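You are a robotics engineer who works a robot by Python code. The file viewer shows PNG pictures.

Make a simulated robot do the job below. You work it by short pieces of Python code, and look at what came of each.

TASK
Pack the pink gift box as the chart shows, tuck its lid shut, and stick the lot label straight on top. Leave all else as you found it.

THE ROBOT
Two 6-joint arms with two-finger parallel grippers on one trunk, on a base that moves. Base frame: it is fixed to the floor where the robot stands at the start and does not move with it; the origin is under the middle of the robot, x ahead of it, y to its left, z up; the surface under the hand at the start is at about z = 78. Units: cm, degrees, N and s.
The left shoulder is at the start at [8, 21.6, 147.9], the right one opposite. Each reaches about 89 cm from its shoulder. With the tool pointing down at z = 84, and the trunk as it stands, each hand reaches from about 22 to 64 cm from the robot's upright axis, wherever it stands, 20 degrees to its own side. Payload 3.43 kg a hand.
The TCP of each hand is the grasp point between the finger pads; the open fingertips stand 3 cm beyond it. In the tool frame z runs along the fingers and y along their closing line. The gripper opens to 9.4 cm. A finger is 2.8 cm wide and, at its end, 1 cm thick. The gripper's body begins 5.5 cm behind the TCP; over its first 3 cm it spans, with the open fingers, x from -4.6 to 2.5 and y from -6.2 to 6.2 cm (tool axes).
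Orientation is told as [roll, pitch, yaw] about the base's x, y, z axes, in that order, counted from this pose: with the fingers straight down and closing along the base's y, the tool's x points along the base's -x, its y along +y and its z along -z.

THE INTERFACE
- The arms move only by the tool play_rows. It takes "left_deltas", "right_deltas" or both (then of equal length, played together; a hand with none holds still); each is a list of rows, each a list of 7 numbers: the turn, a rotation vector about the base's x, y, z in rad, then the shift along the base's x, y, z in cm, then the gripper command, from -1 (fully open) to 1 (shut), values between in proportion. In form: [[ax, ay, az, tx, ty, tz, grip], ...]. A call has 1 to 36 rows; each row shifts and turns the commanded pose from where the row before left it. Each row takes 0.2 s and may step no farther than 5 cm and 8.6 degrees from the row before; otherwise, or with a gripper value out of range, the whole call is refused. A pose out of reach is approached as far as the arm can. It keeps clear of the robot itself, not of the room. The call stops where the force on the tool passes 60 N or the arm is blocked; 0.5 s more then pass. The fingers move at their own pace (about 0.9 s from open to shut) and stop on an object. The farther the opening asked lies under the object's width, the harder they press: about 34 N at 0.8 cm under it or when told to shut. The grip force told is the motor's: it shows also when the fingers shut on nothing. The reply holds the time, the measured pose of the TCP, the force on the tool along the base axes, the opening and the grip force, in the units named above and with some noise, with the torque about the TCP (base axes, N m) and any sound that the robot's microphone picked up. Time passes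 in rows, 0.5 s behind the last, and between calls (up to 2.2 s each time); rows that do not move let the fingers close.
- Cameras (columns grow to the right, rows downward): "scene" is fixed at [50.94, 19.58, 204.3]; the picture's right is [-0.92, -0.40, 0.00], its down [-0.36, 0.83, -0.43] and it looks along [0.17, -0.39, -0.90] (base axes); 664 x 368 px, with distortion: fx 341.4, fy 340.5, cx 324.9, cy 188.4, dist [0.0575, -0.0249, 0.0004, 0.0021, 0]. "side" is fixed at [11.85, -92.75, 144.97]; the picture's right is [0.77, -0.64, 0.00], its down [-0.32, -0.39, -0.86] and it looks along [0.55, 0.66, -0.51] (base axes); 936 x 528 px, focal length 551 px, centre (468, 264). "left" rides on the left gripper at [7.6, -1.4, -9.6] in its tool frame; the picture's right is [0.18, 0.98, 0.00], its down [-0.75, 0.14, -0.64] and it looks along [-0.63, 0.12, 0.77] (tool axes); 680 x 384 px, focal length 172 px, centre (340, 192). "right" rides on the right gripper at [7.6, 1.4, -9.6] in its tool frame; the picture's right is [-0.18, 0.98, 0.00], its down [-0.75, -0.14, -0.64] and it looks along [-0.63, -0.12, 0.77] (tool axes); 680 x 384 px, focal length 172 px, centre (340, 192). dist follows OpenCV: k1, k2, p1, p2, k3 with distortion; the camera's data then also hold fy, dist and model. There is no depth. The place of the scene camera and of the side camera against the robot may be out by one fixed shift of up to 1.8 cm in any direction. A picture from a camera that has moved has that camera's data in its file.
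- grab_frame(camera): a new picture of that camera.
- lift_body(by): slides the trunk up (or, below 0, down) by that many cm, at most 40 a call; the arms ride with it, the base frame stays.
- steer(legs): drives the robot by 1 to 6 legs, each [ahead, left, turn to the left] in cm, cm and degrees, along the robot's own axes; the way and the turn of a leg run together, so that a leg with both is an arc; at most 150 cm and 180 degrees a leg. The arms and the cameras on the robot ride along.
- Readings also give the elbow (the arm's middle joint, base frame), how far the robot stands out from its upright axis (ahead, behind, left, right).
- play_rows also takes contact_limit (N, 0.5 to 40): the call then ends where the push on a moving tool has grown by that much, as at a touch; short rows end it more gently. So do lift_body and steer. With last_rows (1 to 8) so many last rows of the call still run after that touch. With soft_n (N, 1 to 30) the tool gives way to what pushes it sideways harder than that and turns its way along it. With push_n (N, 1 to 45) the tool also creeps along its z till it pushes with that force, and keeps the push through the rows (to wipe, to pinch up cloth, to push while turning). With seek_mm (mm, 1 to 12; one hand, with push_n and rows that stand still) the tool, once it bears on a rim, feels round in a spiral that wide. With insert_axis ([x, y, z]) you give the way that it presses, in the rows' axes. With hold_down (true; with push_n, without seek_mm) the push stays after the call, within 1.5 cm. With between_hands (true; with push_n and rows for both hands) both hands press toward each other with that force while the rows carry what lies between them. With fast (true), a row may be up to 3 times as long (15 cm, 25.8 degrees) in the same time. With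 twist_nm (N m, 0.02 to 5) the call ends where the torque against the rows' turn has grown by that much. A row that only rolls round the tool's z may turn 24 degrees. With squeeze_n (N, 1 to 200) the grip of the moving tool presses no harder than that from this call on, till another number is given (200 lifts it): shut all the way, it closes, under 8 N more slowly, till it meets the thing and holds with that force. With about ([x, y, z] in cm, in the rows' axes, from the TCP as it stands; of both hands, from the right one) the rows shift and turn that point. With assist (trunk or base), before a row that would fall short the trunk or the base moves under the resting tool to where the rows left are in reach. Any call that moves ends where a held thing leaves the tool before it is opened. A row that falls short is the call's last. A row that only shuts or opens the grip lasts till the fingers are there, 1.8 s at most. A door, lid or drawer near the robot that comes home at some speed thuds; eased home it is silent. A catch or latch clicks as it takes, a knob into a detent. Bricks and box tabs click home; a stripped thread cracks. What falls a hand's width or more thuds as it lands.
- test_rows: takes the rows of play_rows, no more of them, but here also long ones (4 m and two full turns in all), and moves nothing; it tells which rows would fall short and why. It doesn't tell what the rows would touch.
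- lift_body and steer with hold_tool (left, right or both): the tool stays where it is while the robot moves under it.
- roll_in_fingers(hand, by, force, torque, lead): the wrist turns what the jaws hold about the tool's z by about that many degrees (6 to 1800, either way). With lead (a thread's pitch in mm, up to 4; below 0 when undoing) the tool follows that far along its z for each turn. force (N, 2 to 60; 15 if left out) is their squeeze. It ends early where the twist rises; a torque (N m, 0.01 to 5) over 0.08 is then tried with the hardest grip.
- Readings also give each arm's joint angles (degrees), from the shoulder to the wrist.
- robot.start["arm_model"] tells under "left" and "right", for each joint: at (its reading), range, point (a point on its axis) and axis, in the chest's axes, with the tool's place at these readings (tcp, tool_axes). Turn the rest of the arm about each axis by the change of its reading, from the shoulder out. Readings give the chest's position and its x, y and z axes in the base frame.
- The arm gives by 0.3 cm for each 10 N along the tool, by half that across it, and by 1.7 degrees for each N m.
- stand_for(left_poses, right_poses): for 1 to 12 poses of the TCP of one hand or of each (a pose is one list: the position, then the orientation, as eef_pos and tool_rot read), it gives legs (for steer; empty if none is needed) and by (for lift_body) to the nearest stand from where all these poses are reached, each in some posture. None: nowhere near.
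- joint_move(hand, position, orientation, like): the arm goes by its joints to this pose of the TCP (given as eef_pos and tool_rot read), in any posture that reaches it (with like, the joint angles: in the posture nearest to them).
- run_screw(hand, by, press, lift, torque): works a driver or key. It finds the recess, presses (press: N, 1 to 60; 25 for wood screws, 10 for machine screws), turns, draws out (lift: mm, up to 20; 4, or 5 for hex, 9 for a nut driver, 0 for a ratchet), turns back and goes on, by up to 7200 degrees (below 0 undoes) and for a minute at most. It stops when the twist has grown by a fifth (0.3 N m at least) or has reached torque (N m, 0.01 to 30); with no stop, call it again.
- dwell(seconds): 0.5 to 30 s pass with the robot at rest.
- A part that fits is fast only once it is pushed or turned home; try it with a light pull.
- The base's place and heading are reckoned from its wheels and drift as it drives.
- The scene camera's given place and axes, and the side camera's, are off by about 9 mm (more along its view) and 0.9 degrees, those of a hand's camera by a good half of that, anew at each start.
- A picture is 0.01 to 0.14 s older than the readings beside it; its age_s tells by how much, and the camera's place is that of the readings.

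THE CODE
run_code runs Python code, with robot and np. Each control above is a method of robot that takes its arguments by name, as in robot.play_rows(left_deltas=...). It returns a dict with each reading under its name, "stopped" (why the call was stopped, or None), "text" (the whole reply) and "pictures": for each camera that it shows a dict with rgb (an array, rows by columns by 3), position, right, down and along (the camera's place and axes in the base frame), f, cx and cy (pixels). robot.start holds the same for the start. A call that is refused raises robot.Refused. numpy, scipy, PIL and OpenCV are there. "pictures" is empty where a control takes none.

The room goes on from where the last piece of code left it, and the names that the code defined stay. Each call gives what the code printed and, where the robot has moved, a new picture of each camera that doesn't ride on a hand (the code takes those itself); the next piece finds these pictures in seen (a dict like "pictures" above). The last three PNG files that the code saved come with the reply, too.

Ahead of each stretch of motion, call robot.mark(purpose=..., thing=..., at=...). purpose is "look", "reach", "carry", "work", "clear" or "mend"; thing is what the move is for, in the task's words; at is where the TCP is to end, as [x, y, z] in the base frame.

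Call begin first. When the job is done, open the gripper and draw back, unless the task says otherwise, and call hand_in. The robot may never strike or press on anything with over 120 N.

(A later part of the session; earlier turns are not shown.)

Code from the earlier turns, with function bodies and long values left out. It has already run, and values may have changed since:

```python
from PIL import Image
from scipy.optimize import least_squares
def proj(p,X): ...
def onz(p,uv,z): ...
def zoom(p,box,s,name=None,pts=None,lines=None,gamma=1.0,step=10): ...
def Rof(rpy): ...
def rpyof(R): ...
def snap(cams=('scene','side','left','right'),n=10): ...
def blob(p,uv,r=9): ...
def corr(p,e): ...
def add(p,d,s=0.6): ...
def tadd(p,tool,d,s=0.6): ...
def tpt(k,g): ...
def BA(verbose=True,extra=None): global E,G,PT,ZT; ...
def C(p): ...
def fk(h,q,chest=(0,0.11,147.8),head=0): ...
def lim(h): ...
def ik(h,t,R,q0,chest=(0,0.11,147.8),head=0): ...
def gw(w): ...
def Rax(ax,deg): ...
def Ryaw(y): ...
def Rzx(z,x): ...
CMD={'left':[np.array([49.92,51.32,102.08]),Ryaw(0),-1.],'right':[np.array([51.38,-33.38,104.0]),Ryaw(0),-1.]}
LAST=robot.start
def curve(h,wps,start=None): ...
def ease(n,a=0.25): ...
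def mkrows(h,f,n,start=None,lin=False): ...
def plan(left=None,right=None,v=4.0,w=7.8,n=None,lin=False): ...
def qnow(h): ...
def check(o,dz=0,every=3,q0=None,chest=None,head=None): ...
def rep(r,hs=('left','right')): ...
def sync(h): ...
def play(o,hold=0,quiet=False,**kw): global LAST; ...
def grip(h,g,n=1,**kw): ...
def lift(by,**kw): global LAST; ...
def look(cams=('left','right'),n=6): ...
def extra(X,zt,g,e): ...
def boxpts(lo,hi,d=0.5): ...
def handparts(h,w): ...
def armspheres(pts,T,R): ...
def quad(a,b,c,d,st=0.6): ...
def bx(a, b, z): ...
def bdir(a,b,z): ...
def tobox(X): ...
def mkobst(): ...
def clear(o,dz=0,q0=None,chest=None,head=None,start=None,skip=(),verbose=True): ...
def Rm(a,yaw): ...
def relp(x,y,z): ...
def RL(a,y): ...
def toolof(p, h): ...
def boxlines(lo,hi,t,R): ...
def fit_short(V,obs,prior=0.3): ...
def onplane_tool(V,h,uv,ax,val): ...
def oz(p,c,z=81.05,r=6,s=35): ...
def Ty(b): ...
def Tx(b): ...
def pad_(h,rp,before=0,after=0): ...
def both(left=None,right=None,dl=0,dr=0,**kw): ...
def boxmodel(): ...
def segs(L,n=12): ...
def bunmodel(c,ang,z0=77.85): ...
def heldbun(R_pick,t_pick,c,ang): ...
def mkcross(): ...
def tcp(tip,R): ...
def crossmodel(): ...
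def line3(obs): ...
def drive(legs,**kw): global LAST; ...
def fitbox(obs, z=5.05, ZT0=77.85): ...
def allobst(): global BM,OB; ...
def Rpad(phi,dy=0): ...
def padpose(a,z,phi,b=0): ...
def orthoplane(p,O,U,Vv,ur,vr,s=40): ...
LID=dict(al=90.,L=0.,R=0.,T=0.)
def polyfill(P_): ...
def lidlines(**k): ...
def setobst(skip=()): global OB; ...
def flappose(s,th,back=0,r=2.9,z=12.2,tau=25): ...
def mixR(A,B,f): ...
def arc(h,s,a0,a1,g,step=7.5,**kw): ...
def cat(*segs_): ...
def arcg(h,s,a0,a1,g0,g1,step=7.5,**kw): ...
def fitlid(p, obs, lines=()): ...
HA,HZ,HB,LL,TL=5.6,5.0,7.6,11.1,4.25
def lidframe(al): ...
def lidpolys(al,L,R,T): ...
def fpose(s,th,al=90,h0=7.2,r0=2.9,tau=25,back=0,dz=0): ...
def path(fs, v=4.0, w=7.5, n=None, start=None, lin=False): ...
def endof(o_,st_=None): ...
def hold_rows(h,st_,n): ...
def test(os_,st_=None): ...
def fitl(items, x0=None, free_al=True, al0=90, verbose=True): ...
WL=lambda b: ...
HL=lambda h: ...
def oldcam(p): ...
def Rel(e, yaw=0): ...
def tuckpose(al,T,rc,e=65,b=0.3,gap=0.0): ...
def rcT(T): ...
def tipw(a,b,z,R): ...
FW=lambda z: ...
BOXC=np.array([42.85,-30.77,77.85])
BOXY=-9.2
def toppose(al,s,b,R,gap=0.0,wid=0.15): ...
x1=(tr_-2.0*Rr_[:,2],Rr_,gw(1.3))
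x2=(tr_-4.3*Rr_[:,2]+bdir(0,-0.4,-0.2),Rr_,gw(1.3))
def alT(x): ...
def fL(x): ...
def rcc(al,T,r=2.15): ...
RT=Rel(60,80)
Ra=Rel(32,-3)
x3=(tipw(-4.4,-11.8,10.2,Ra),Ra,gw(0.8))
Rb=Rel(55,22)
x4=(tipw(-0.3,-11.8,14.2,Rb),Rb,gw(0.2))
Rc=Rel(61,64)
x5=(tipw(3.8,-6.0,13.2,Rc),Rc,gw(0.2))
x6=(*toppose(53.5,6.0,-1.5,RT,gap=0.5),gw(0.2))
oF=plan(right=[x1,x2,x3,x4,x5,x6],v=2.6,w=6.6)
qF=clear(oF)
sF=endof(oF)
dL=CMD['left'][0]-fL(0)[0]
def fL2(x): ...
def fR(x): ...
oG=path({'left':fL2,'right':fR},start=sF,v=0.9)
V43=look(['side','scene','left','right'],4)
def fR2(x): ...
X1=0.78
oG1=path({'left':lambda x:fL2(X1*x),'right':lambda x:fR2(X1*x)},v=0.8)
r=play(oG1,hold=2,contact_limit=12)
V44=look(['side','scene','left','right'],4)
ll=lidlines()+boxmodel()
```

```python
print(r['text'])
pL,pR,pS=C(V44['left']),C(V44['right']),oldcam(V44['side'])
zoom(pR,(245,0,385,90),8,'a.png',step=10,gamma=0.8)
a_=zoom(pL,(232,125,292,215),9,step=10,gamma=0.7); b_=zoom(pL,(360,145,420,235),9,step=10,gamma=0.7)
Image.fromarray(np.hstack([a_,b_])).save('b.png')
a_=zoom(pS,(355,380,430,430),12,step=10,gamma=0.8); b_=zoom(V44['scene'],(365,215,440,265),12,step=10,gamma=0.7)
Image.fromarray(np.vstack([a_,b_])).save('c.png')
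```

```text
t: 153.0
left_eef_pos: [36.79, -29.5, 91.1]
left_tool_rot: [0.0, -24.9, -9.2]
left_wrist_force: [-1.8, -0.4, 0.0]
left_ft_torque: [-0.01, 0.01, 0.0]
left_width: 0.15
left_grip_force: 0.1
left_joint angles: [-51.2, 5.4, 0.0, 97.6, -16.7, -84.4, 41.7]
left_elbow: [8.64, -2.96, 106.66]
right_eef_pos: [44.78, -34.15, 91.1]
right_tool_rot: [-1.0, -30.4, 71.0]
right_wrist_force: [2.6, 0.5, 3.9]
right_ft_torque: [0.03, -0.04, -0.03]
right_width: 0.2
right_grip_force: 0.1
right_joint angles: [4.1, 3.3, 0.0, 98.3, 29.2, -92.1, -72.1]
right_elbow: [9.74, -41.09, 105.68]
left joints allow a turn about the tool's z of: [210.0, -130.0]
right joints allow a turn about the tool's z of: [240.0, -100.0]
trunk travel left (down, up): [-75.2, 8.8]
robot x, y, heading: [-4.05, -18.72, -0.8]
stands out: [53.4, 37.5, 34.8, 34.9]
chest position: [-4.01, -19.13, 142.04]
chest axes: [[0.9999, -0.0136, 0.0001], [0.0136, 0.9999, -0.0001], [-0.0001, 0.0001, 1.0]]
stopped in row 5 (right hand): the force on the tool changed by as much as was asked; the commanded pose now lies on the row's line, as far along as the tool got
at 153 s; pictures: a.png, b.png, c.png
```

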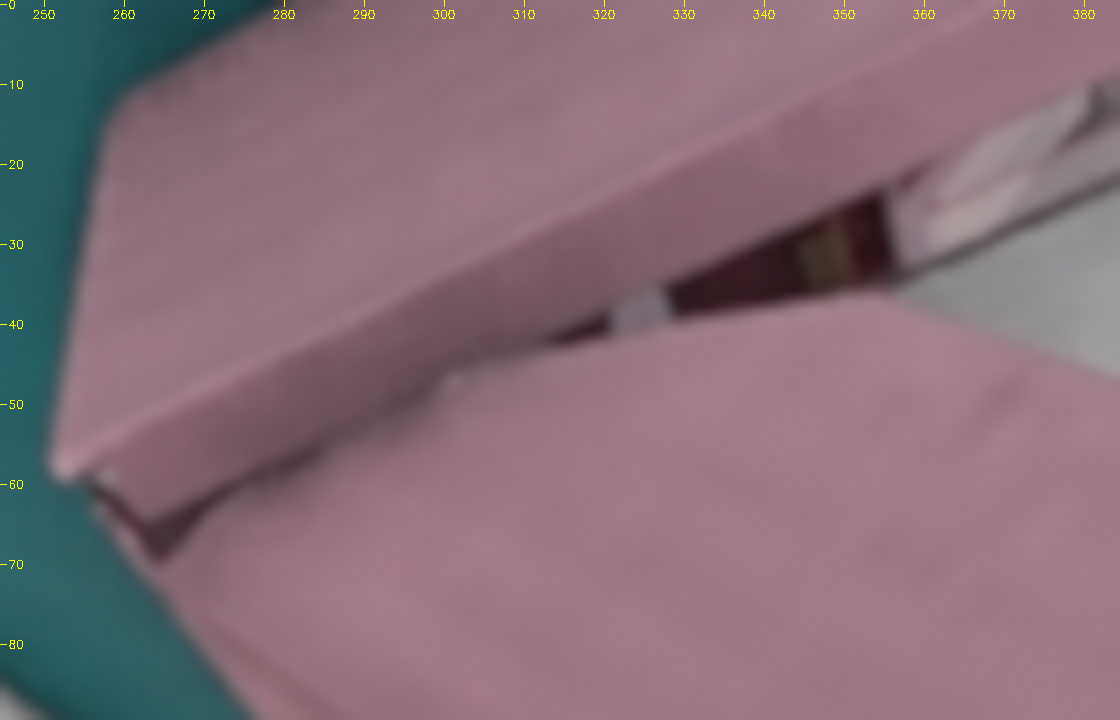

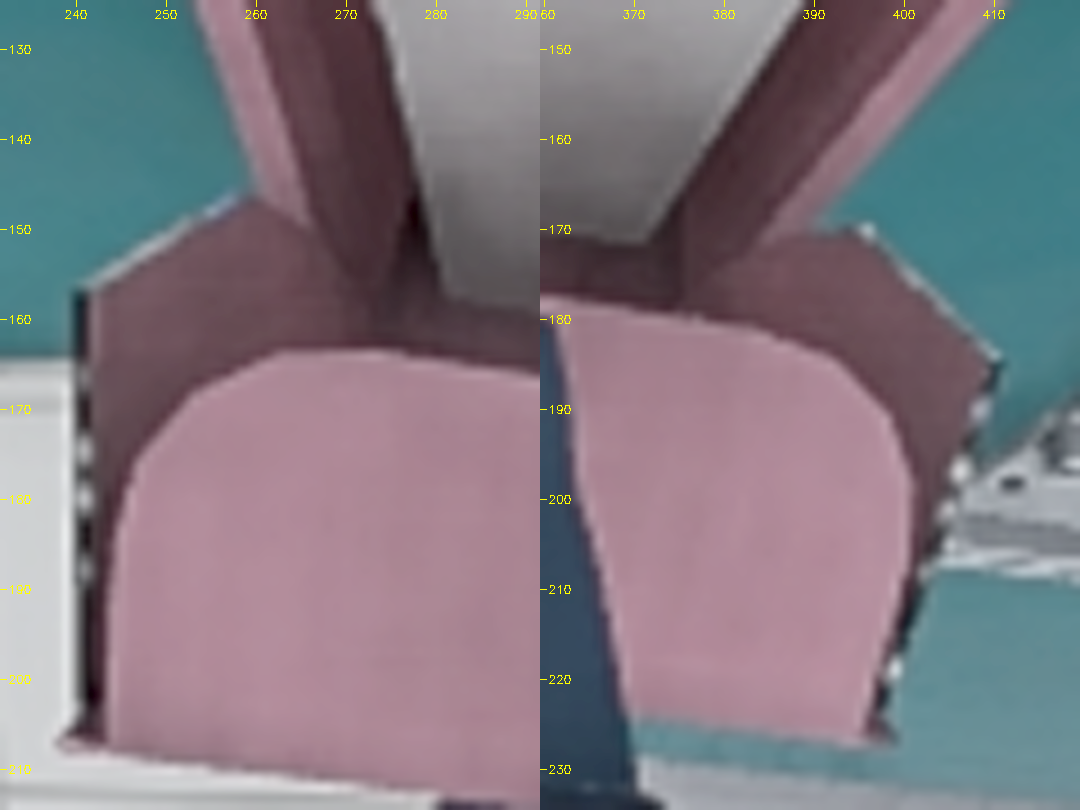

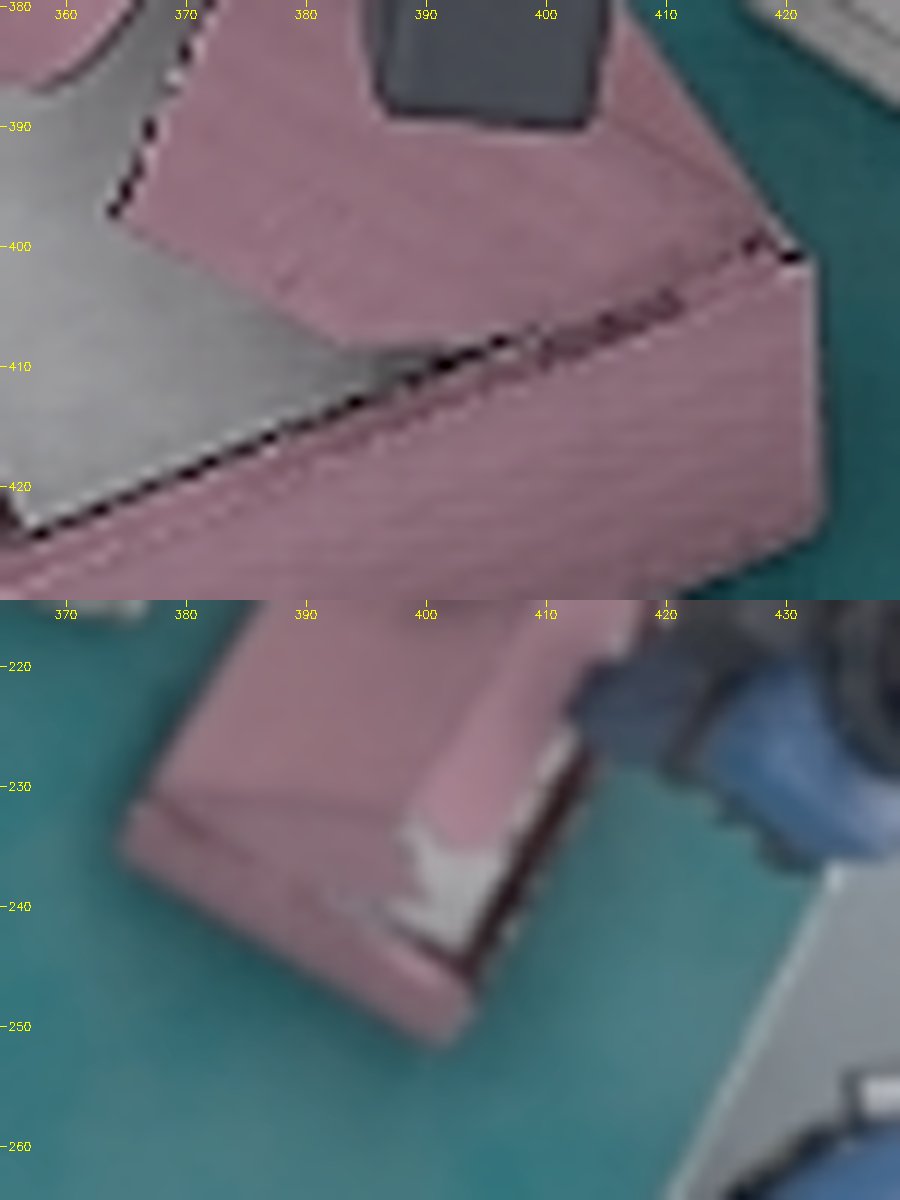

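```python
def fitall(items,x0=None,verbose=True):
    # x: X,Y,yaw,al,L,R,T ; item: (pic,kind,coords,uv)
    def f(x):
        c,s=np.cos(np.radians(x[2])),np.sin(np.radians(x[2])); al=np.radians(x[3])
        P_=lambda a,b,z:np.array([x[0]+a*c-b*s,x[1]+a*s+b*c,77.85+z])
        Q_=lambda b,h,n_=0:P_(HA-h*np.cos(al)-n_*np.sin(al),b,HZ+h*np.sin(al)-n_*np.cos(al))
        F_={'b':P_,'l':Q_,'L':lambda r,h:Q_(HB+r*np.cos(np.radians(x[4])),h,r*np.sin(np.radians(x[4]))),'R':lambda r,h:Q_(-HB-r*np.cos(np.radians(x[5])),h,r*np.sin(np.radians(x[5]))),
            'T':lambda b,r:Q_(b,LL+r*np.cos(np.radians(x[6])),r*np.sin(np.radians(x[6])))}
        r_=[0.003*(x[3:]-x0[3:])]
        for p,k,A_,uv in items:
            if np.ndim(A_)==1: r_.append(proj(p,F_[k](*A_))-uv)
            else:
                u0,u1=proj(p,F_[k](*A_[0])),proj(p,F_[k](*A_[1])); d=(u1-u0)/np.linalg.norm(u1-u0); e=np.array(uv)-u0; r_.append([d[0]*e[1]-d[1]*e[0]])
        return np.concatenate(r_)
    x0=np.array([BOXC[0],BOXC[1],BOXY,LID['al'],LID['L'],LID['R'],LID['T']]) if x0 is None else np.array(x0,float)
    s=least_squares(f,x0)
    if verbose: print(s.x,s.fun[4:].round(1))
    return s.x
LID.update(al=50.,T=100.)
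p3=C(V43['left']); p4=pL
TE=((-5,TL),(5,TL))
i3=[(p3,'b',(-5.68,8.5,5.05),(428.8,109)),(p3,'b',(-5.68,-8.5,5.05),(245,74)),(p3,'b',(-5.68,8.5,0),(421,77.5)),(p3,'b',(-5.68,-8.5,0),(261.5,44.5)),(p3,'l',(7.6,LL),(404,211)),(p3,'l',(-7.6,LL),(243.5,191)),
    (p3,'R',(4,4.4),(263,131.5)),(p3,'R',(4,9.25),(243,142)),(p3,'L',(4,4.4),(399,154)),(p3,'L',(4,9.25),(415,168.5)),(p3,'T',TE,(280,150)),(p3,'T',TE,(375,164))]
i4=[(p4,'b',(-5.68,8.5,5.05),(423.5,130)),(p4,'b',(-5.68,-8.5,5.05),(242,92)),(p4,'b',(-5.68,8.5,0),(416.5,97.5)),(p4,'l',(7.6,LL),(399,227)),(p4,'l',(-7.6,LL),(238,207)),
    (p4,'R',(4,4.4),(258.5,146)),(p4,'R',(4,9.25),(240.5,157)),(p4,'L',(4,4.4),(395.5,170)),(p4,'L',(4,9.25),(410.5,185)),(p4,'T',TE,(275,163.5)),(p4,'T',TE,(375,179.5))]
x3_=fitall(i3); x4_=fitall(i4)
iS=[(pS,'b',(-5.68,-8.5,0),(354.5,452.5)),(pS,'b',(5.68,-8.5,0),(423.3,423)),(pS,'b',(-5.68,-8.5,5.05),(352,430.5)),(pS,'b',(5.68,-8.5,5.05),(422.3,401.3)),(pS,'R',(4,9.25),(363.7,397.5)),(pS,'R',(4,4.4),(383,408.3)),(pS,'T',(-7.1,0),(372,370))]
fitall(iS); x4_=fitall(i4+iS)
BOXC=np.array([x4_[0],x4_[1],77.85]); BOXY=x4_[2]; LID.update(al=x4_[3],L=x4_[4],R=x4_[5],T=x4_[6])
for h in CMD:
    R_=Rof(LAST[h+'_tool_rot']); t_=np.array(LAST[h+'_eef_pos']); H,u,n,w=lidframe(LID['al'])
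    for sx in(-1,1):
        for sy in(-1,1):
            c_=t_+R_@[1.4*sx,1.1*sy,3]-H; print(h,sx,sy,'h,n,b',round(c_@u,2),round(c_@n,2),round(c_@w,2))
ll=lidlines()+boxmodel()
zoom(pR,(230,0,530,230),4,'b.png',lines=ll,step=20,gamma=0.7)
```

```text
[ 42.88 -30.7   -9.37  53.35  84.41  83.88  92.77] [ 0.1  1.5 -0.4  1.1  1.   0.4 -1.3 -1.   0.8  0.6 -0.5  1.1 -0.   0.5  0.  -0.4 -0.2 -0.5  0.5 -0.8  0.1 -0.1]
[ 42.79 -30.77 -10.17  51.5   82.78  85.47 109.96] [ 0.4  2.  -1.3  1.4  1.1  0.4  1.1  0.8 -1.5  0.7  1.2 -1.  -0.8 -0.4 -0.8 -1.3  1.1 -0.3 -0.4 -0.5]
[ 42.75 -30.82  -9.56  51.7   85.    87.37 100.  ] [ 1.3  0.5 -0.5  1.1  0.3 -0.7 -0.8  0.  -0.8 -0.2  1.   0.1 -0.4 -0.5]
[ 42.8  -30.78 -10.01  51.5   82.61  85.74 109.99] [ 0.2  1.9 -1.5  1.7  0.9  0.3  1.   0.8 -1.5  0.8  1.4 -0.8 -0.7 -0.1 -0.8 -1.4  1.1 -0.3 -0.5 -0.5  1.   0.2 -0.6  1.1 -0.  -1.1 -0.9  0.1 -0.8
  0.2  1.1  0.5 -0.8 -0.5]
left -1 -1 h,n,b 10.51 3.39 -0.84
left -1 1 h,n,b 10.53 3.41 1.36
left 1 -1 h,n,b 11.17 6.11 -0.88
left 1 1 h,n,b 11.19 6.13 1.32
right -1 -1 h,n,b 5.94 -2.8 -0.47
right -1 1 h,n,b 7.26 -1.08 -0.11
right 1 -1 h,n,b 5.06 -1.62 -2.85
right 1 1 h,n,b 6.39 0.1 -2.49
at 153 s; pictures: b.png
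```

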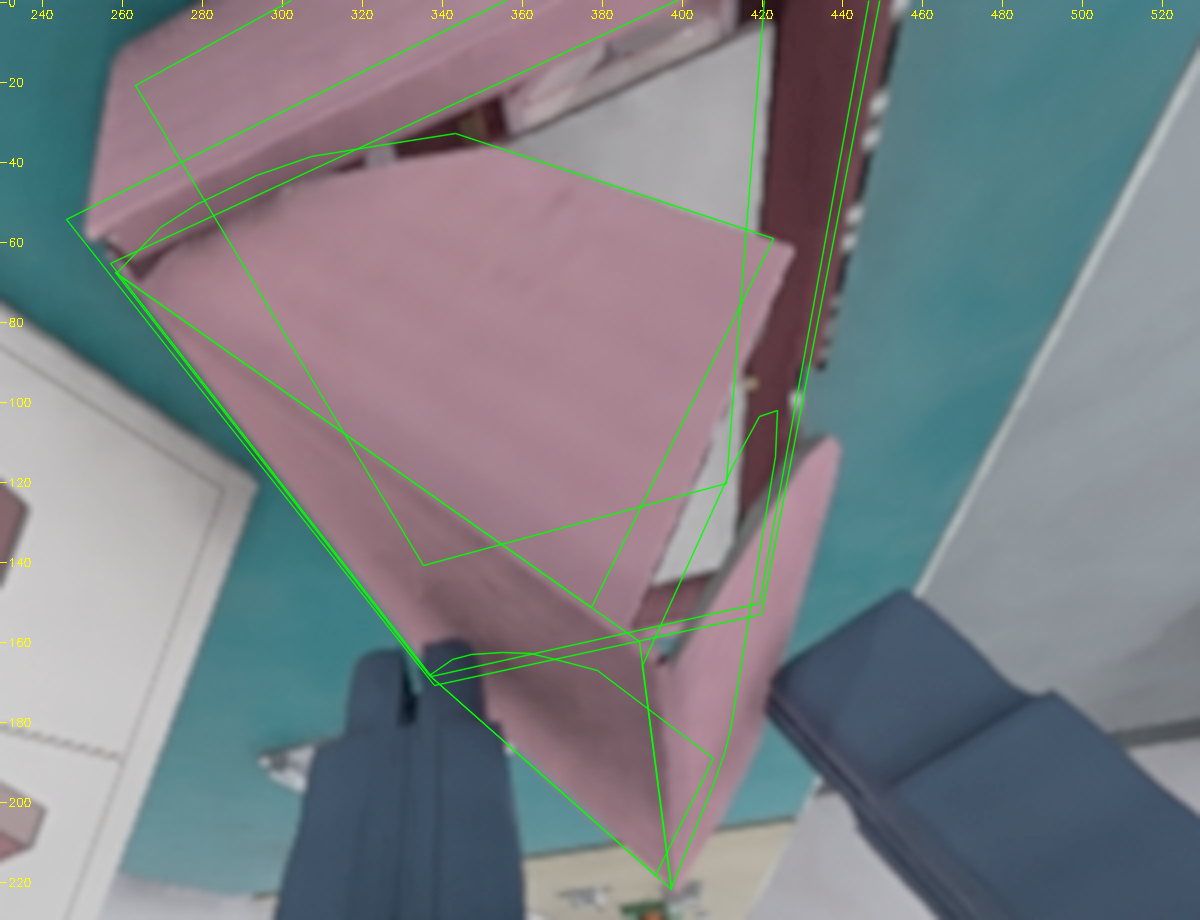

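```python
print('pad corners',[tobox(onz(p3,uv,77.85+3.9)).round(2) for uv in((272,85.5),(403.5,108.5),(285,146),(376.5,158))])
LID.update(al=51.,L=83.,R=85.,T=105.); setobst()
def tipcorners(wd,side=0):
    ys=[wd/2+0.1,wd/2+1.05]; sg=[side] if side else [-1,1]
    return np.array([[sx*1.4,s*y,3.0] for sx in(-1,1) for s in sg for y in ys])
def flapax(s,th,al):
    H,u,n,w=lidframe(al); d=s*w*np.cos(np.radians(th))+n*np.sin(np.radians(th)); m=s*w*np.sin(np.radians(th))-n*np.cos(np.radians(th))
    return H+s*HB*w,u,d,m
H,u,n,w=lidframe(43); bis=(w+n)/2**.5; yd=(-w+n)/2**.5; zv=(-u+bis)/2**.5
RV=np.stack([np.cross(yd,zv),yd,zv],1); WV=3.8
def vpose(al,th=94,out=0.,gap=0.,h=8.3,verbose=False):
    H,u,n,w=lidframe(al); O,u,d,m=flapax(-1,th,al)
    ct=tipcorners(WV,-1)@RV.T; cs=tipcorners(WV,1)@RV.T; ct=ct[np.argmax(ct@n)]; cs=cs[np.argmin(cs@m)]
    t=np.linalg.solve(np.array([n,m,u]),[H@n-0.1-gap-ct@n,O@m+0.1+out-cs@m,O@u+h-cs@u])
    if verbose: print(al,'top h,b',round((t+ct-H)@u,2),round((t+ct-H)@w,2),'side r',round((t+cs-O)@d,2),'side corner',tobox(t+cs).round(2))
    return t,RV
RS=Rax(bdir(1,0,0),-25)@Rel(65); print(RS.round(2),RV.round(2))
def spose(al,th=94,out=0.,h=8.3,r=3.0):
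    O,u,d,m=flapax(1,th,al); c=tipcorners(0.15)@RS.T; c=c[np.argmin(c@m)]
    return O+h*u+r*d+(0.1+out)*m-c,RS
for al in(52,42,32): vpose(al,verbose=True)
for al in(32,18,0): vpose(al,out=1.4,verbose=True)
tr_,Rr_,_=CMD['right']; H,u,n,w=lidframe(51)
y1=(tr_-1.0*n+[0,0,0.3],mixR(Rr_,RV,0.08),gw(1.2))
y2=(vpose(51,out=1.4,gap=2.2)[0]+bdir(0.6,0.8,0),mixR(Rr_,RV,0.8),gw(WV))
y3=(*vpose(51,out=1.1,gap=1.0),gw(WV))
y4=(*vpose(52,out=1.0,gap=0.0),gw(WV))
oH=plan(right=[y1,y2,y3,y4],v=2,w=6.5); qH=clear(oH); sH=endof(oH)
clear({'right':(oH['right'][0][1:-3],oH['right'][1][1:-3])})
tl,Rl,_=CMD['left']
Ra=mixR(Rl,RS,0.25); z1=(tipw(-6.0,0.9,12.6,Rl),mixR(Rl,RS,0.05),gw(0.2))
z2=(tipw(-7.6,4.5,15.0,Ra),Ra,gw(0.2))
Rb=mixR(Rl,RS,0.8); z3=(tipw(-5.0,10.5,14.3,Rb),Rb,gw(0.2))
z4=(spose(52,out=2.2)[0]+[0,0,1.0],RS,gw(0.2))
z5=(*spose(52,out=1.0),gw(0.2))
LID.update(T=55.); setobst()
oI=plan(left=[z1,z2,z3,z4,z5],v=2.6,w=6.5); qI=clear(oI,q0=qH,start=sH); sI=endof(oI,sH)
clear({'left':(oI['left'][0][3:-2],oI['left'][1][3:-2])},q0=qH,start=sH)
print([tobox(t_+3*R_[:,2]).round(1).tolist() for t_,R_,_ in oI['left'][1]])
print('tuck tip at rest',[tobox(lidpolys(52,85,85,T)['T'][4]).round(1) for T in(105,80,55,35)])
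```

```text
pad corners [array([-4.22, -6.69,  3.9 ]), array([-4.57,  6.64,  3.9 ]), array([ 4.74, -6.55,  3.9 ]), array([4.13, 6.92, 3.9 ])]
[[-0.92  0.16  0.35]
 [-0.02  0.89 -0.45]
 [-0.38 -0.42 -0.82]] [[ 0.76 -0.6   0.26]
 [-0.64 -0.61  0.46]
 [-0.12 -0.52 -0.85]]
52 top h,b 8.74 -4.68 side r 2.69 side corner [-1.63 -7.51  9.88]
42 top h,b 8.25 -4.68 side r 2.73 side corner [-2.39 -7.51  8.53]
32 top h,b 7.76 -4.68 side r 2.68 side corner [-2.86 -7.51  7.13]
32 top h,b 7.76 -6.09 side r 2.58 side corner [-2.86 -8.92  7.13]
18 top h,b 7.1 -6.1 side r 2.36 side corner [-3.06 -8.93  5.22]
0 top h,b 3.97 -7.56 side r 1.54 side corner [-2.7  -8.99  3.36]
18 rows {'left/-dq': (-0.3, 0), 'right/-dq': (-7.4, 8), 'right/fing/walls': (4.4, 17), 'right/fing/lidpanel': (0.5, 0), 'right/body/lidpanel': (3.2, 0), 'right/fing/lidR': (0.3, 10), 'right/body/lidR': (3.7, 0), 'right/fing/lidT': (1.1, 8), 'right/body/lidT': (3.2, 0), 'Lfing/Rbody': (4.7, 0), 'Lbody/Rbody': (2.6, 0)} {'right': [14.0, -3.0, 105.0, 31.0, -93.0, -149.0]}
14 rows {'left/-dq': (-0.3, 0), 'right/-dq': (-7.4, 7), 'right/fing/lidpanel': (0.7, 0), 'right/body/lidpanel': (3.5, 0), 'right/fing/lidR': (0.3, 9), 'right/body/lidR': (4.0, 0), 'right/fing/lidT': (1.1, 7), 'right/body/lidT': (3.5, 0), 'Lbody/Rbody': (2.8, 0)} {'right': [14.0, -2.0, 105.0, 31.0, -94.0, -148.0]}
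14 rows {'left/-dq': (-7.2, 7), 'left/fing/walls': (4.2, 13), 'left/fing/lidpanel': (1.9, 13), 'left/fing/lidL': (0.8, 13), 'left/fing/lidT': (0.1, 2), 'left/body/lidT': (4.8, 13), 'right/-dq': (-0.0, 0), 'Lbody/Rbody': (4.7, 0)} {'left': [-21.0, -3.0, 102.0, 18.0, -69.0, 16.0]}
9 rows {'left/-dq': (-11.7, 0), 'left/fing/lidpanel': (2.3, 6), 'left/fing/lidL': (2.0, 8), 'left/fing/lidT': (1.3, 0), 'right/-dq': (-0.0, 0)} {'left': [-20.0, -3.0, 103.0, 19.0, -71.0, 14.0]}
[[-5.1, 0.3, 11.0], [-5.5, 0.5, 11.8], [-6.1, 0.9, 12.7], [-6.8, 2.2, 14.0], [-7.5, 3.9, 14.9], [-7.6, 5.8, 15.0], [-7.0, 8.0, 14.8], [-5.9, 9.9, 14.6], [-4.7, 10.5, 14.2], [-2.8, 10.7, 13.0], [-1.1, 10.9, 11.4], [-0.7, 10.9, 10.5], [-0.6, 10.2, 10.0], [-0.7, 9.8, 9.7]]
tuck tip at rest [array([-3.8,  5.1, 10.4]), array([-5. ,  5.1, 11.8]), array([-5.5,  5.1, 13.5]), array([-5.3,  5.1, 15. ])]
at 153 s; pictures: none, as the robot has not moved
```

```python
LID.update(al=51.,T=105.); setobst()
y1=(tr_-1.2*n+[0,0,0.3]+bdir(0,-0.4,0),mixR(Rr_,RV,0.08),gw(1.2))
y2=(vpose(51,out=1.9,gap=2.2)[0]+bdir(0.3,0,0),mixR(Rr_,RV,0.8),gw(WV))
y3=(*vpose(51,out=1.4,gap=1.0),gw(WV))
y4=(*vpose(52,out=1.0,gap=0.0),gw(WV))
oH=plan(right=[y1,y2,y3,y4],v=2,w=6.5); qH=clear(oH); sH=endof(oH)
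clear({'right':(oH['right'][0][1:-3],oH['right'][1][1:-3])})
Ra=mixR(Rl,RS,0.25); z1=(tipw(-6.9,1.0,11.4,Rl),mixR(Rl,RS,0.05),gw(0.2))
z2=(tipw(-7.6,5.5,11.8,Ra),Ra,gw(0.2))
Rb=mixR(Rl,RS,0.8); z3=(tipw(-5.0,10.7,11.2,Rb),Rb,gw(0.2))
z4=(spose(52,out=2.0)[0]+[-0.3,0,0.3],RS,gw(0.2))
z5=(*spose(52,out=1.0),gw(0.2))
oI=plan(left=[z1,z2,z3,z4,z5],v=2.4,w=6.5)
for T in (75.,55.,35.):
    LID.update(al=52.,T=T); setobst(); qI=clear({'left':(oI['left'][0][3:-2],oI['left'][1][3:-2])},q0=qH,start=sH)
qI=clear(oI,q0=qH,start=sH,verbose=False); sI=endof(oI,sH)
print([tobox(t_+3*R_[:,2]).round(1).tolist() for t_,R_,_ in oI['left'][1]])
oJ=path({'left':lambda x:(*spose(52,out=1-x),gw(0.2)),'right':lambda x:(*vpose(52,out=1-x),gw(WV))},start=sI,n=3); sJ=endof(oJ,sI)
oK=path({'left':lambda x:(*spose(52-20*x),gw(0.2)),'right':lambda x:(*vpose(52-20*x),gw(WV))},start=sJ,v=0.6)
LID.update(al=32.,T=55.); setobst(); clear(oK,q0=qI,start=sJ,skip=('lidL','lidR','lidpanel'))
test([oH,oI,oJ,oK])
```

```text
18 rows {'left/-dq': (-0.3, 0), 'right/-dq': (-7.5, 8), 'right/fing/walls': (4.4, 17), 'right/fing/lidpanel': (0.5, 0), 'right/body/lidpanel': (3.2, 0), 'right/fing/lidR': (0.6, 9), 'right/body/lidR': (3.7, 0), 'right/fing/lidT': (1.1, 17), 'right/body/lidT': (3.2, 0), 'Lfing/Rbody': (4.7, 0), 'Lbody/Rbody': (2.7, 0)} {'right': [14.0, -3.0, 105.0, 31.0, -93.0, -149.0]}
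14 rows {'left/-dq': (-0.3, 0), 'right/-dq': (-7.5, 7), 'right/fing/lidpanel': (0.9, 0), 'right/body/lidpanel': (3.5, 0), 'right/fing/lidR': (0.6, 8), 'right/body/lidR': (4.0, 0), 'right/fing/lidT': (1.3, 7), 'right/body/lidT': (3.5, 0), 'Lbody/Rbody': (2.9, 0)} {'right': [15.0, -2.0, 105.0, 31.0, -94.0, -148.0]}
7 rows {'left/-dq': (-11.1, 0), 'left/fing/walls': (4.9, 6), 'left/fing/lidpanel': (2.7, 6), 'left/fing/lidL': (1.5, 6), 'left/fing/lidT': (1.0, 0), 'right/-dq': (-0.0, 0)} {'left': [-20.0, -4.0, 103.0, 19.0, -70.0, 14.0]}
7 rows {'left/-dq': (-11.1, 0), 'left/fing/walls': (4.9, 6), 'left/fing/lidpanel': (2.7, 6), 'left/fing/lidL': (1.5, 6), 'left/fing/lidT': (1.1, 0), 'right/-dq': (-0.0, 0)} {'left': [-20.0, -4.0, 103.0, 19.0, -70.0, 14.0]}
7 rows {'left/-dq': (-11.1, 0), 'left/fing/walls': (4.9, 6), 'left/fing/lidpanel': (2.7, 6), 'left/fing/lidL': (1.5, 6), 'left/fing/lidT': (1.7, 0), 'left/body/lidT': (4.7, 6), 'right/-dq': (-0.0, 0)} {'left': [-20.0, -4.0, 103.0, 19.0, -70.0, 14.0]}
[[-5.5, 0.3, 10.8], [-6.6, 0.6, 11.2], [-7.0, 1.6, 11.5], [-7.4, 3.8, 11.7], [-7.6, 5.9, 11.8], [-7.3, 7.9, 11.7], [-6.3, 9.8, 11.5], [-4.9, 10.7, 11.2], [-2.7, 10.8, 10.6], [-1.1, 10.7, 10.0], [-0.8, 10.2, 9.8], [-0.7, 9.8, 9.7]]
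7 rows {'left/-dq': (-1.7, 0), 'left/fing/walls': (1.3, 6), 'left/fing/lidT': (0.8, 2), 'left/body/lidT': (4.8, 6), 'right/-dq': (-1.7, 0), 'right/fing/walls': (1.5, 6), 'right/fing/lidT': (1.7, 3)} {'left': [-23.0, -4.0, 98.0, 17.0, -63.0, 16.0], 'right': [13.0, -6.0, 103.0, 31.0, -88.0, -150.0]}
merge 2 every row is in reach
at 153 s; pictures: scene, side
```

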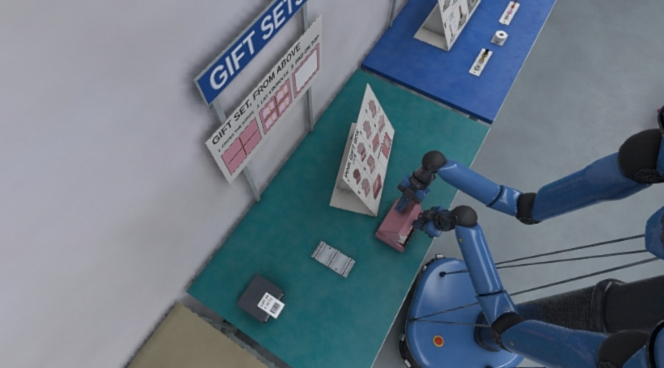

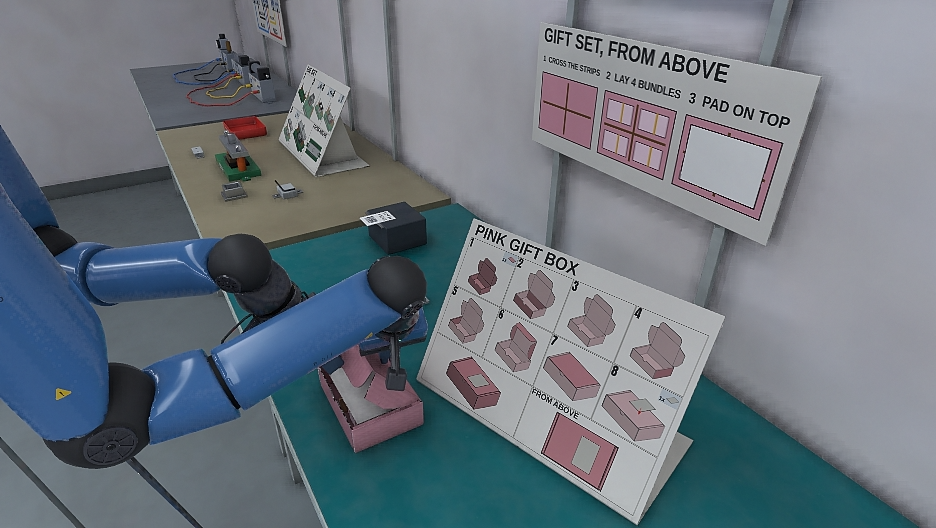

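```python
robot.mark(purpose="mend",thing="right side flap and top of the lid",at=[float(x) for x in y4[0]])
r=play(oH); rep(LAST,['left'])
LID.update(al=52.,T=105.)
V45=look(['side','scene','left','right'],4)
ll=lidlines()+boxmodel()
zoom(C(V45['right']),(200,20,500,250),4,'b.png',lines=ll,step=20,gamma=0.7)
zoom(C(V45['left']),(200,70,470,260),4,'c.png',lines=ll,step=20,gamma=0.7)
zoom(oldcam(V45['side']),(310,330,440,460),7,'a.png',lines=ll)
```

```text
t 157.0 stopped None chest [-3.98, -19.14, 142.06] base [-4.03, -18.72, -0.8]
right [41.4, -39.86, 91.12] [-30.4, -6.6, 139.5] dpos [ 0.21  0.08 -0.03] drot [-0.8   0.56 -0.15] F [0.4, -0.3, 0.0] T [0.03, 0.01, -0.01] w 3.74 0.0 q [13.8, -3.3, 0.0, 105.3, 29.9, -92.8, -148.2]
["right joints allow a turn about the tool's z of: [320.0, -20.0]"]
t 157.0 stopped None chest [-3.98, -19.14, 142.06] base [-4.03, -18.72, -0.8]
left [36.8, -29.59, 91.15] [0.0, -24.9, -9.1] dpos [ 0.01 -0.09  0.05] drot [0.  0.  0.1] F [-1.2, 1.0, 1.0] T [0.01, 0.01, -0.02] w 0.14 0.0 q [-51.2, 5.4, 0.0, 97.6, -16.8, -84.3, 41.7]
["right joints allow a turn about the tool's z of: [320.0, -20.0]"]
at 157 s; pictures: scene, side, b.png, c.png, a.png
```

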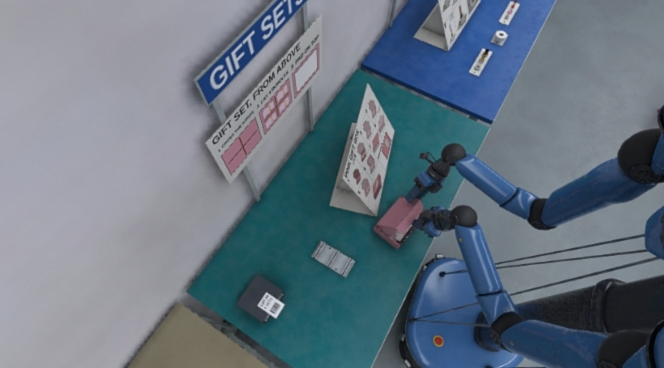

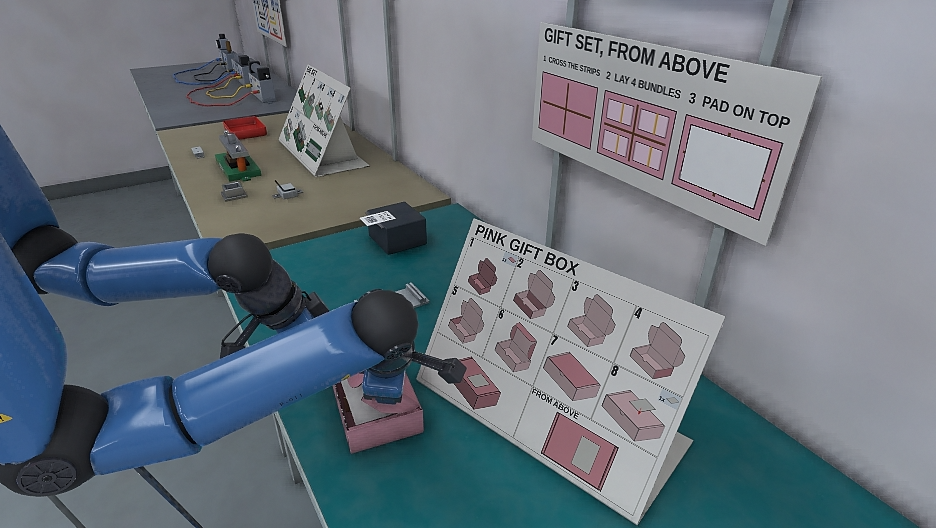

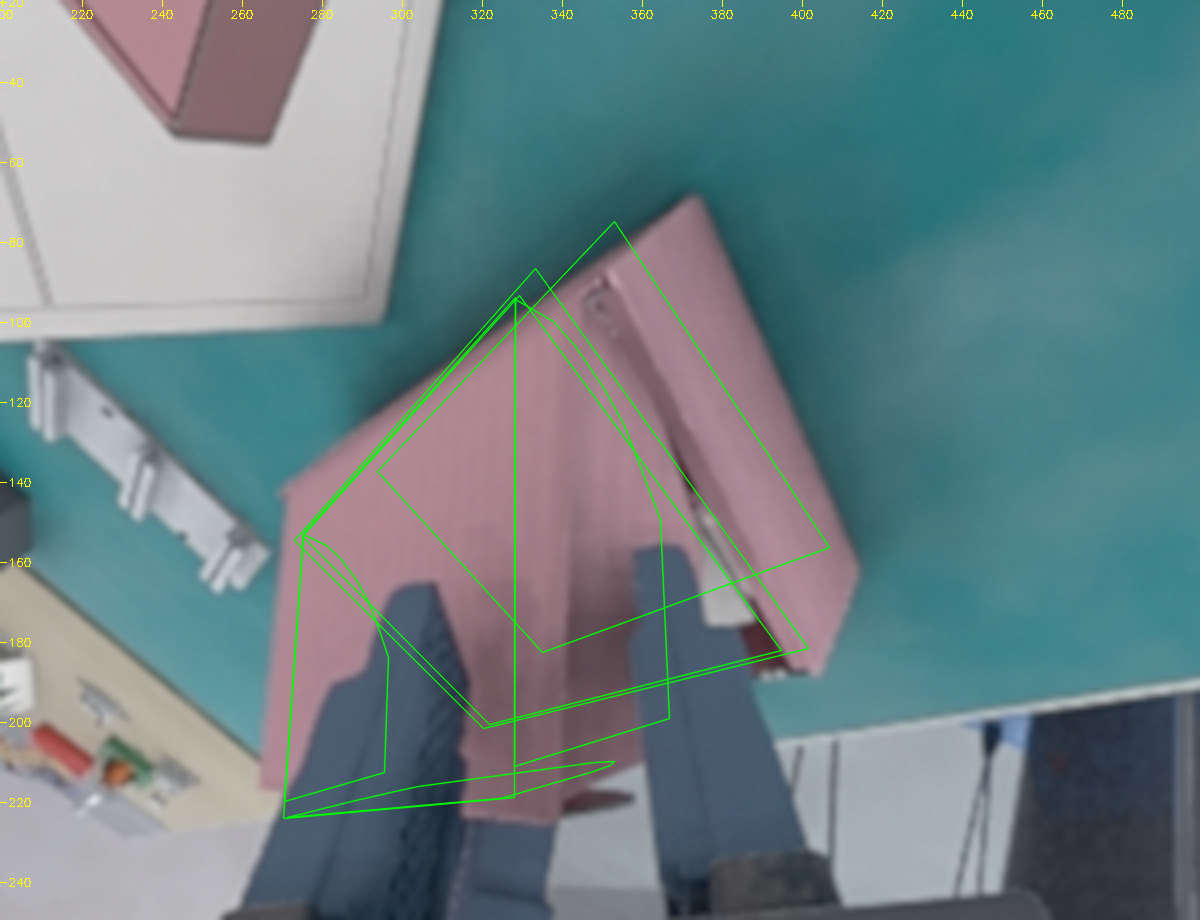

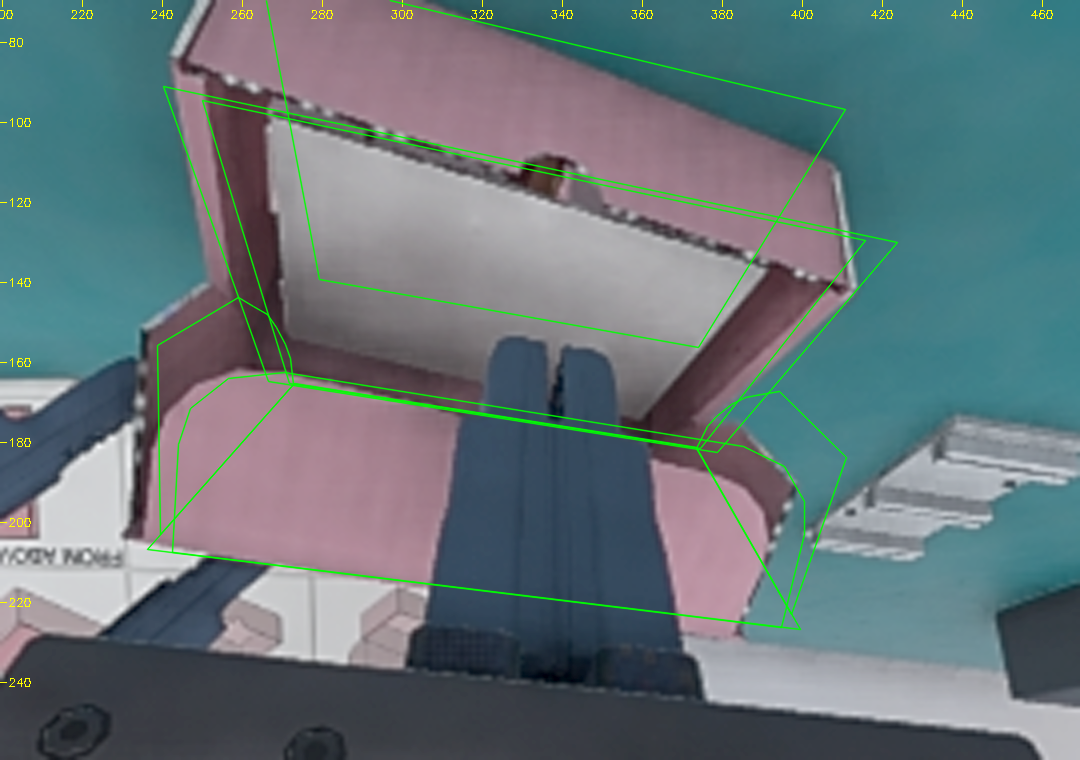

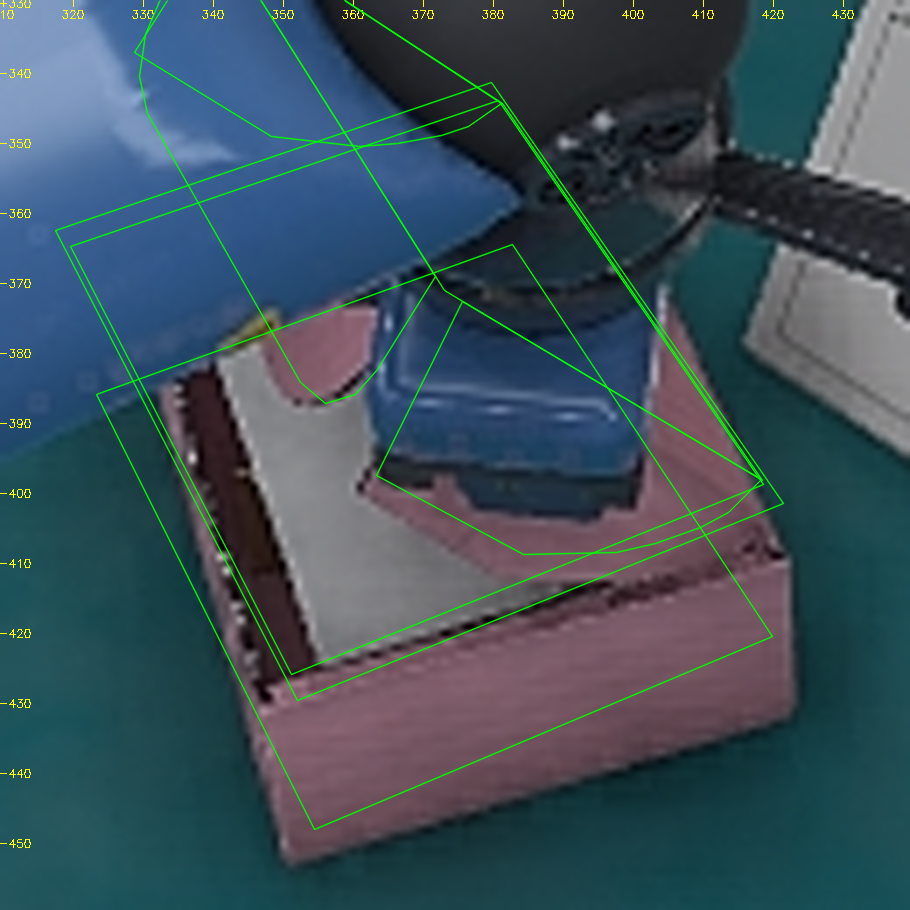

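```python
pL,pR,pS=C(V45['left']),C(V45['right']),oldcam(V45['side'])
iL=[(pL,'b',(-5.68,8.5,5.05),(414,141.5)),(pL,'b',(-5.68,-8.5,5.05),(241.8,84)),(pL,'b',(-5.68,8.5,0),(409,111)),(pL,'l',(7.6,LL),(386,229)),(pL,'l',(-7.6,LL),(230.5,203.5)),
    (pL,'R',(4,4.4),(251.5,140)),(pL,'R',(4,9.25),(235,152)),(pL,'L',(4,4.4),(385,176)),(pL,'L',(4,9.25),(399,192)),(pL,'T',TE,(270,162)),(pL,'T',TE,(370,186.5))]
iS=[(pS,'b',(-5.68,-8.5,0),(350.5,453)),(pS,'b',(5.68,-8.5,0),(423.3,431.5)),(pS,'b',(-5.68,-8.5,5.05),(346.8,431)),(pS,'b',(5.68,-8.5,5.05),(422.5,409.5)),(pS,'R',(4,9.25),(361,399))]
iR=[(pR,'b',(5.68,-8.5,0),(373.5,68)),(pR,'b',(-5.68,-8.5,0),(415,162)),(pR,'b',(-5.68,-8.5,5.05),(404.5,188.5)),(pR,'b',(5.68,-8.5,5.05),(351,86)),(pR,'l',(7.6,LL),(264.5,216.5)),(pR,'l',(-7.6,LL),(339,225.5)),(pR,'b',(5.68,8.5,5.05),(269,142.5))]
x0=[43,-31.3,-19,52,84,85,105]
for it in(iL,iS,iR,iL+iS+iR): x=fitall(it,x0)
BOXC=np.array([x[0],x[1],77.85]); BOXY=x[2]; LID.update(al=x[3],L=x[4],R=x[5],T=x[6])
def corners_now():
    for h in CMD:
        R_=Rof(LAST[h+'_tool_rot']); t_=np.array(LAST[h+'_eef_pos']); H,u,n,w=lidframe(LID['al'])
        c_=tipcorners(LAST[h+'_width'])@R_.T+t_-H; print(h,'h,n,b'); print(np.c_[c_@u,c_@n,c_@w].round(2).tolist())
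corners_now()
ll=lidlines()+boxmodel()
zoom(pR,(240,50,440,250),5,'b.png',lines=ll,step=20,gamma=0.7)
zoom(pL,(200,70,470,260),4,'c.png',lines=ll,step=20,gamma=0.7)
```

```text
[ 43.25 -31.52 -18.76  52.25  81.    84.19 103.16] [-0.2  1.9 -0.1  0.8  0.1 -0.3  0.7  1.3 -1.2  0.9  0.6 -0.9 -0.3 -0.3 -1.  -1.6  1.5 -0.1 -0.3  0.4]
[ 43.27 -31.64 -18.66  53.25  84.    83.07 105.  ] [ 0.7  0.4 -0.6  0.8  0.8 -0.8 -1.  -0.1 -0.  -0. ]
[ 42.99 -31.48 -18.58  51.37  84.    85.   105.  ] [ 1.1 -0.8 -0.3 -1.5 -1.2 -0.5  0.4  0.9 -0.1  1.   0.1 -0.  -0.5  0.9]
[ 43.13 -31.53 -18.74  52.17  80.95  85.19  98.07] [ 0.1  1.1 -1.  -0.7  0.4 -1.2  0.9  0.9 -2.1  0.3  0.7 -1.6 -0.3 -1.2 -0.8 -2.1  1.8 -0.7 -0.3  0.4 -0.5  0.4 -1.8  0.8 -0.5 -0.8 -2.3 -0.1 -2.2
  0.4  0.7 -2.3 -0.8 -2.2 -1.7 -1.3 -0.3 -0.8 -2.2  0.2 -2.4 -1.1 -1.3 -0.1]
left h,n,b
[[10.82, 3.87, 0.06], [10.72, 3.75, -0.88], [10.85, 3.92, 0.39], [10.95, 4.04, 1.33], [11.42, 6.57, -0.37], [11.32, 6.45, -1.31], [11.46, 6.62, -0.03], [11.55, 6.74, 0.9]]
right h,n,b
[[8.37, -0.39, -4.88], [8.53, -0.96, -4.14], [7.71, 1.99, -7.95], [7.55, 2.57, -8.69], [6.54, -2.23, -5.91], [6.69, -2.8, -5.17], [5.87, 0.15, -8.98], [5.71, 0.72, -9.72]]
at 157 s; pictures: b.png, c.png
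```

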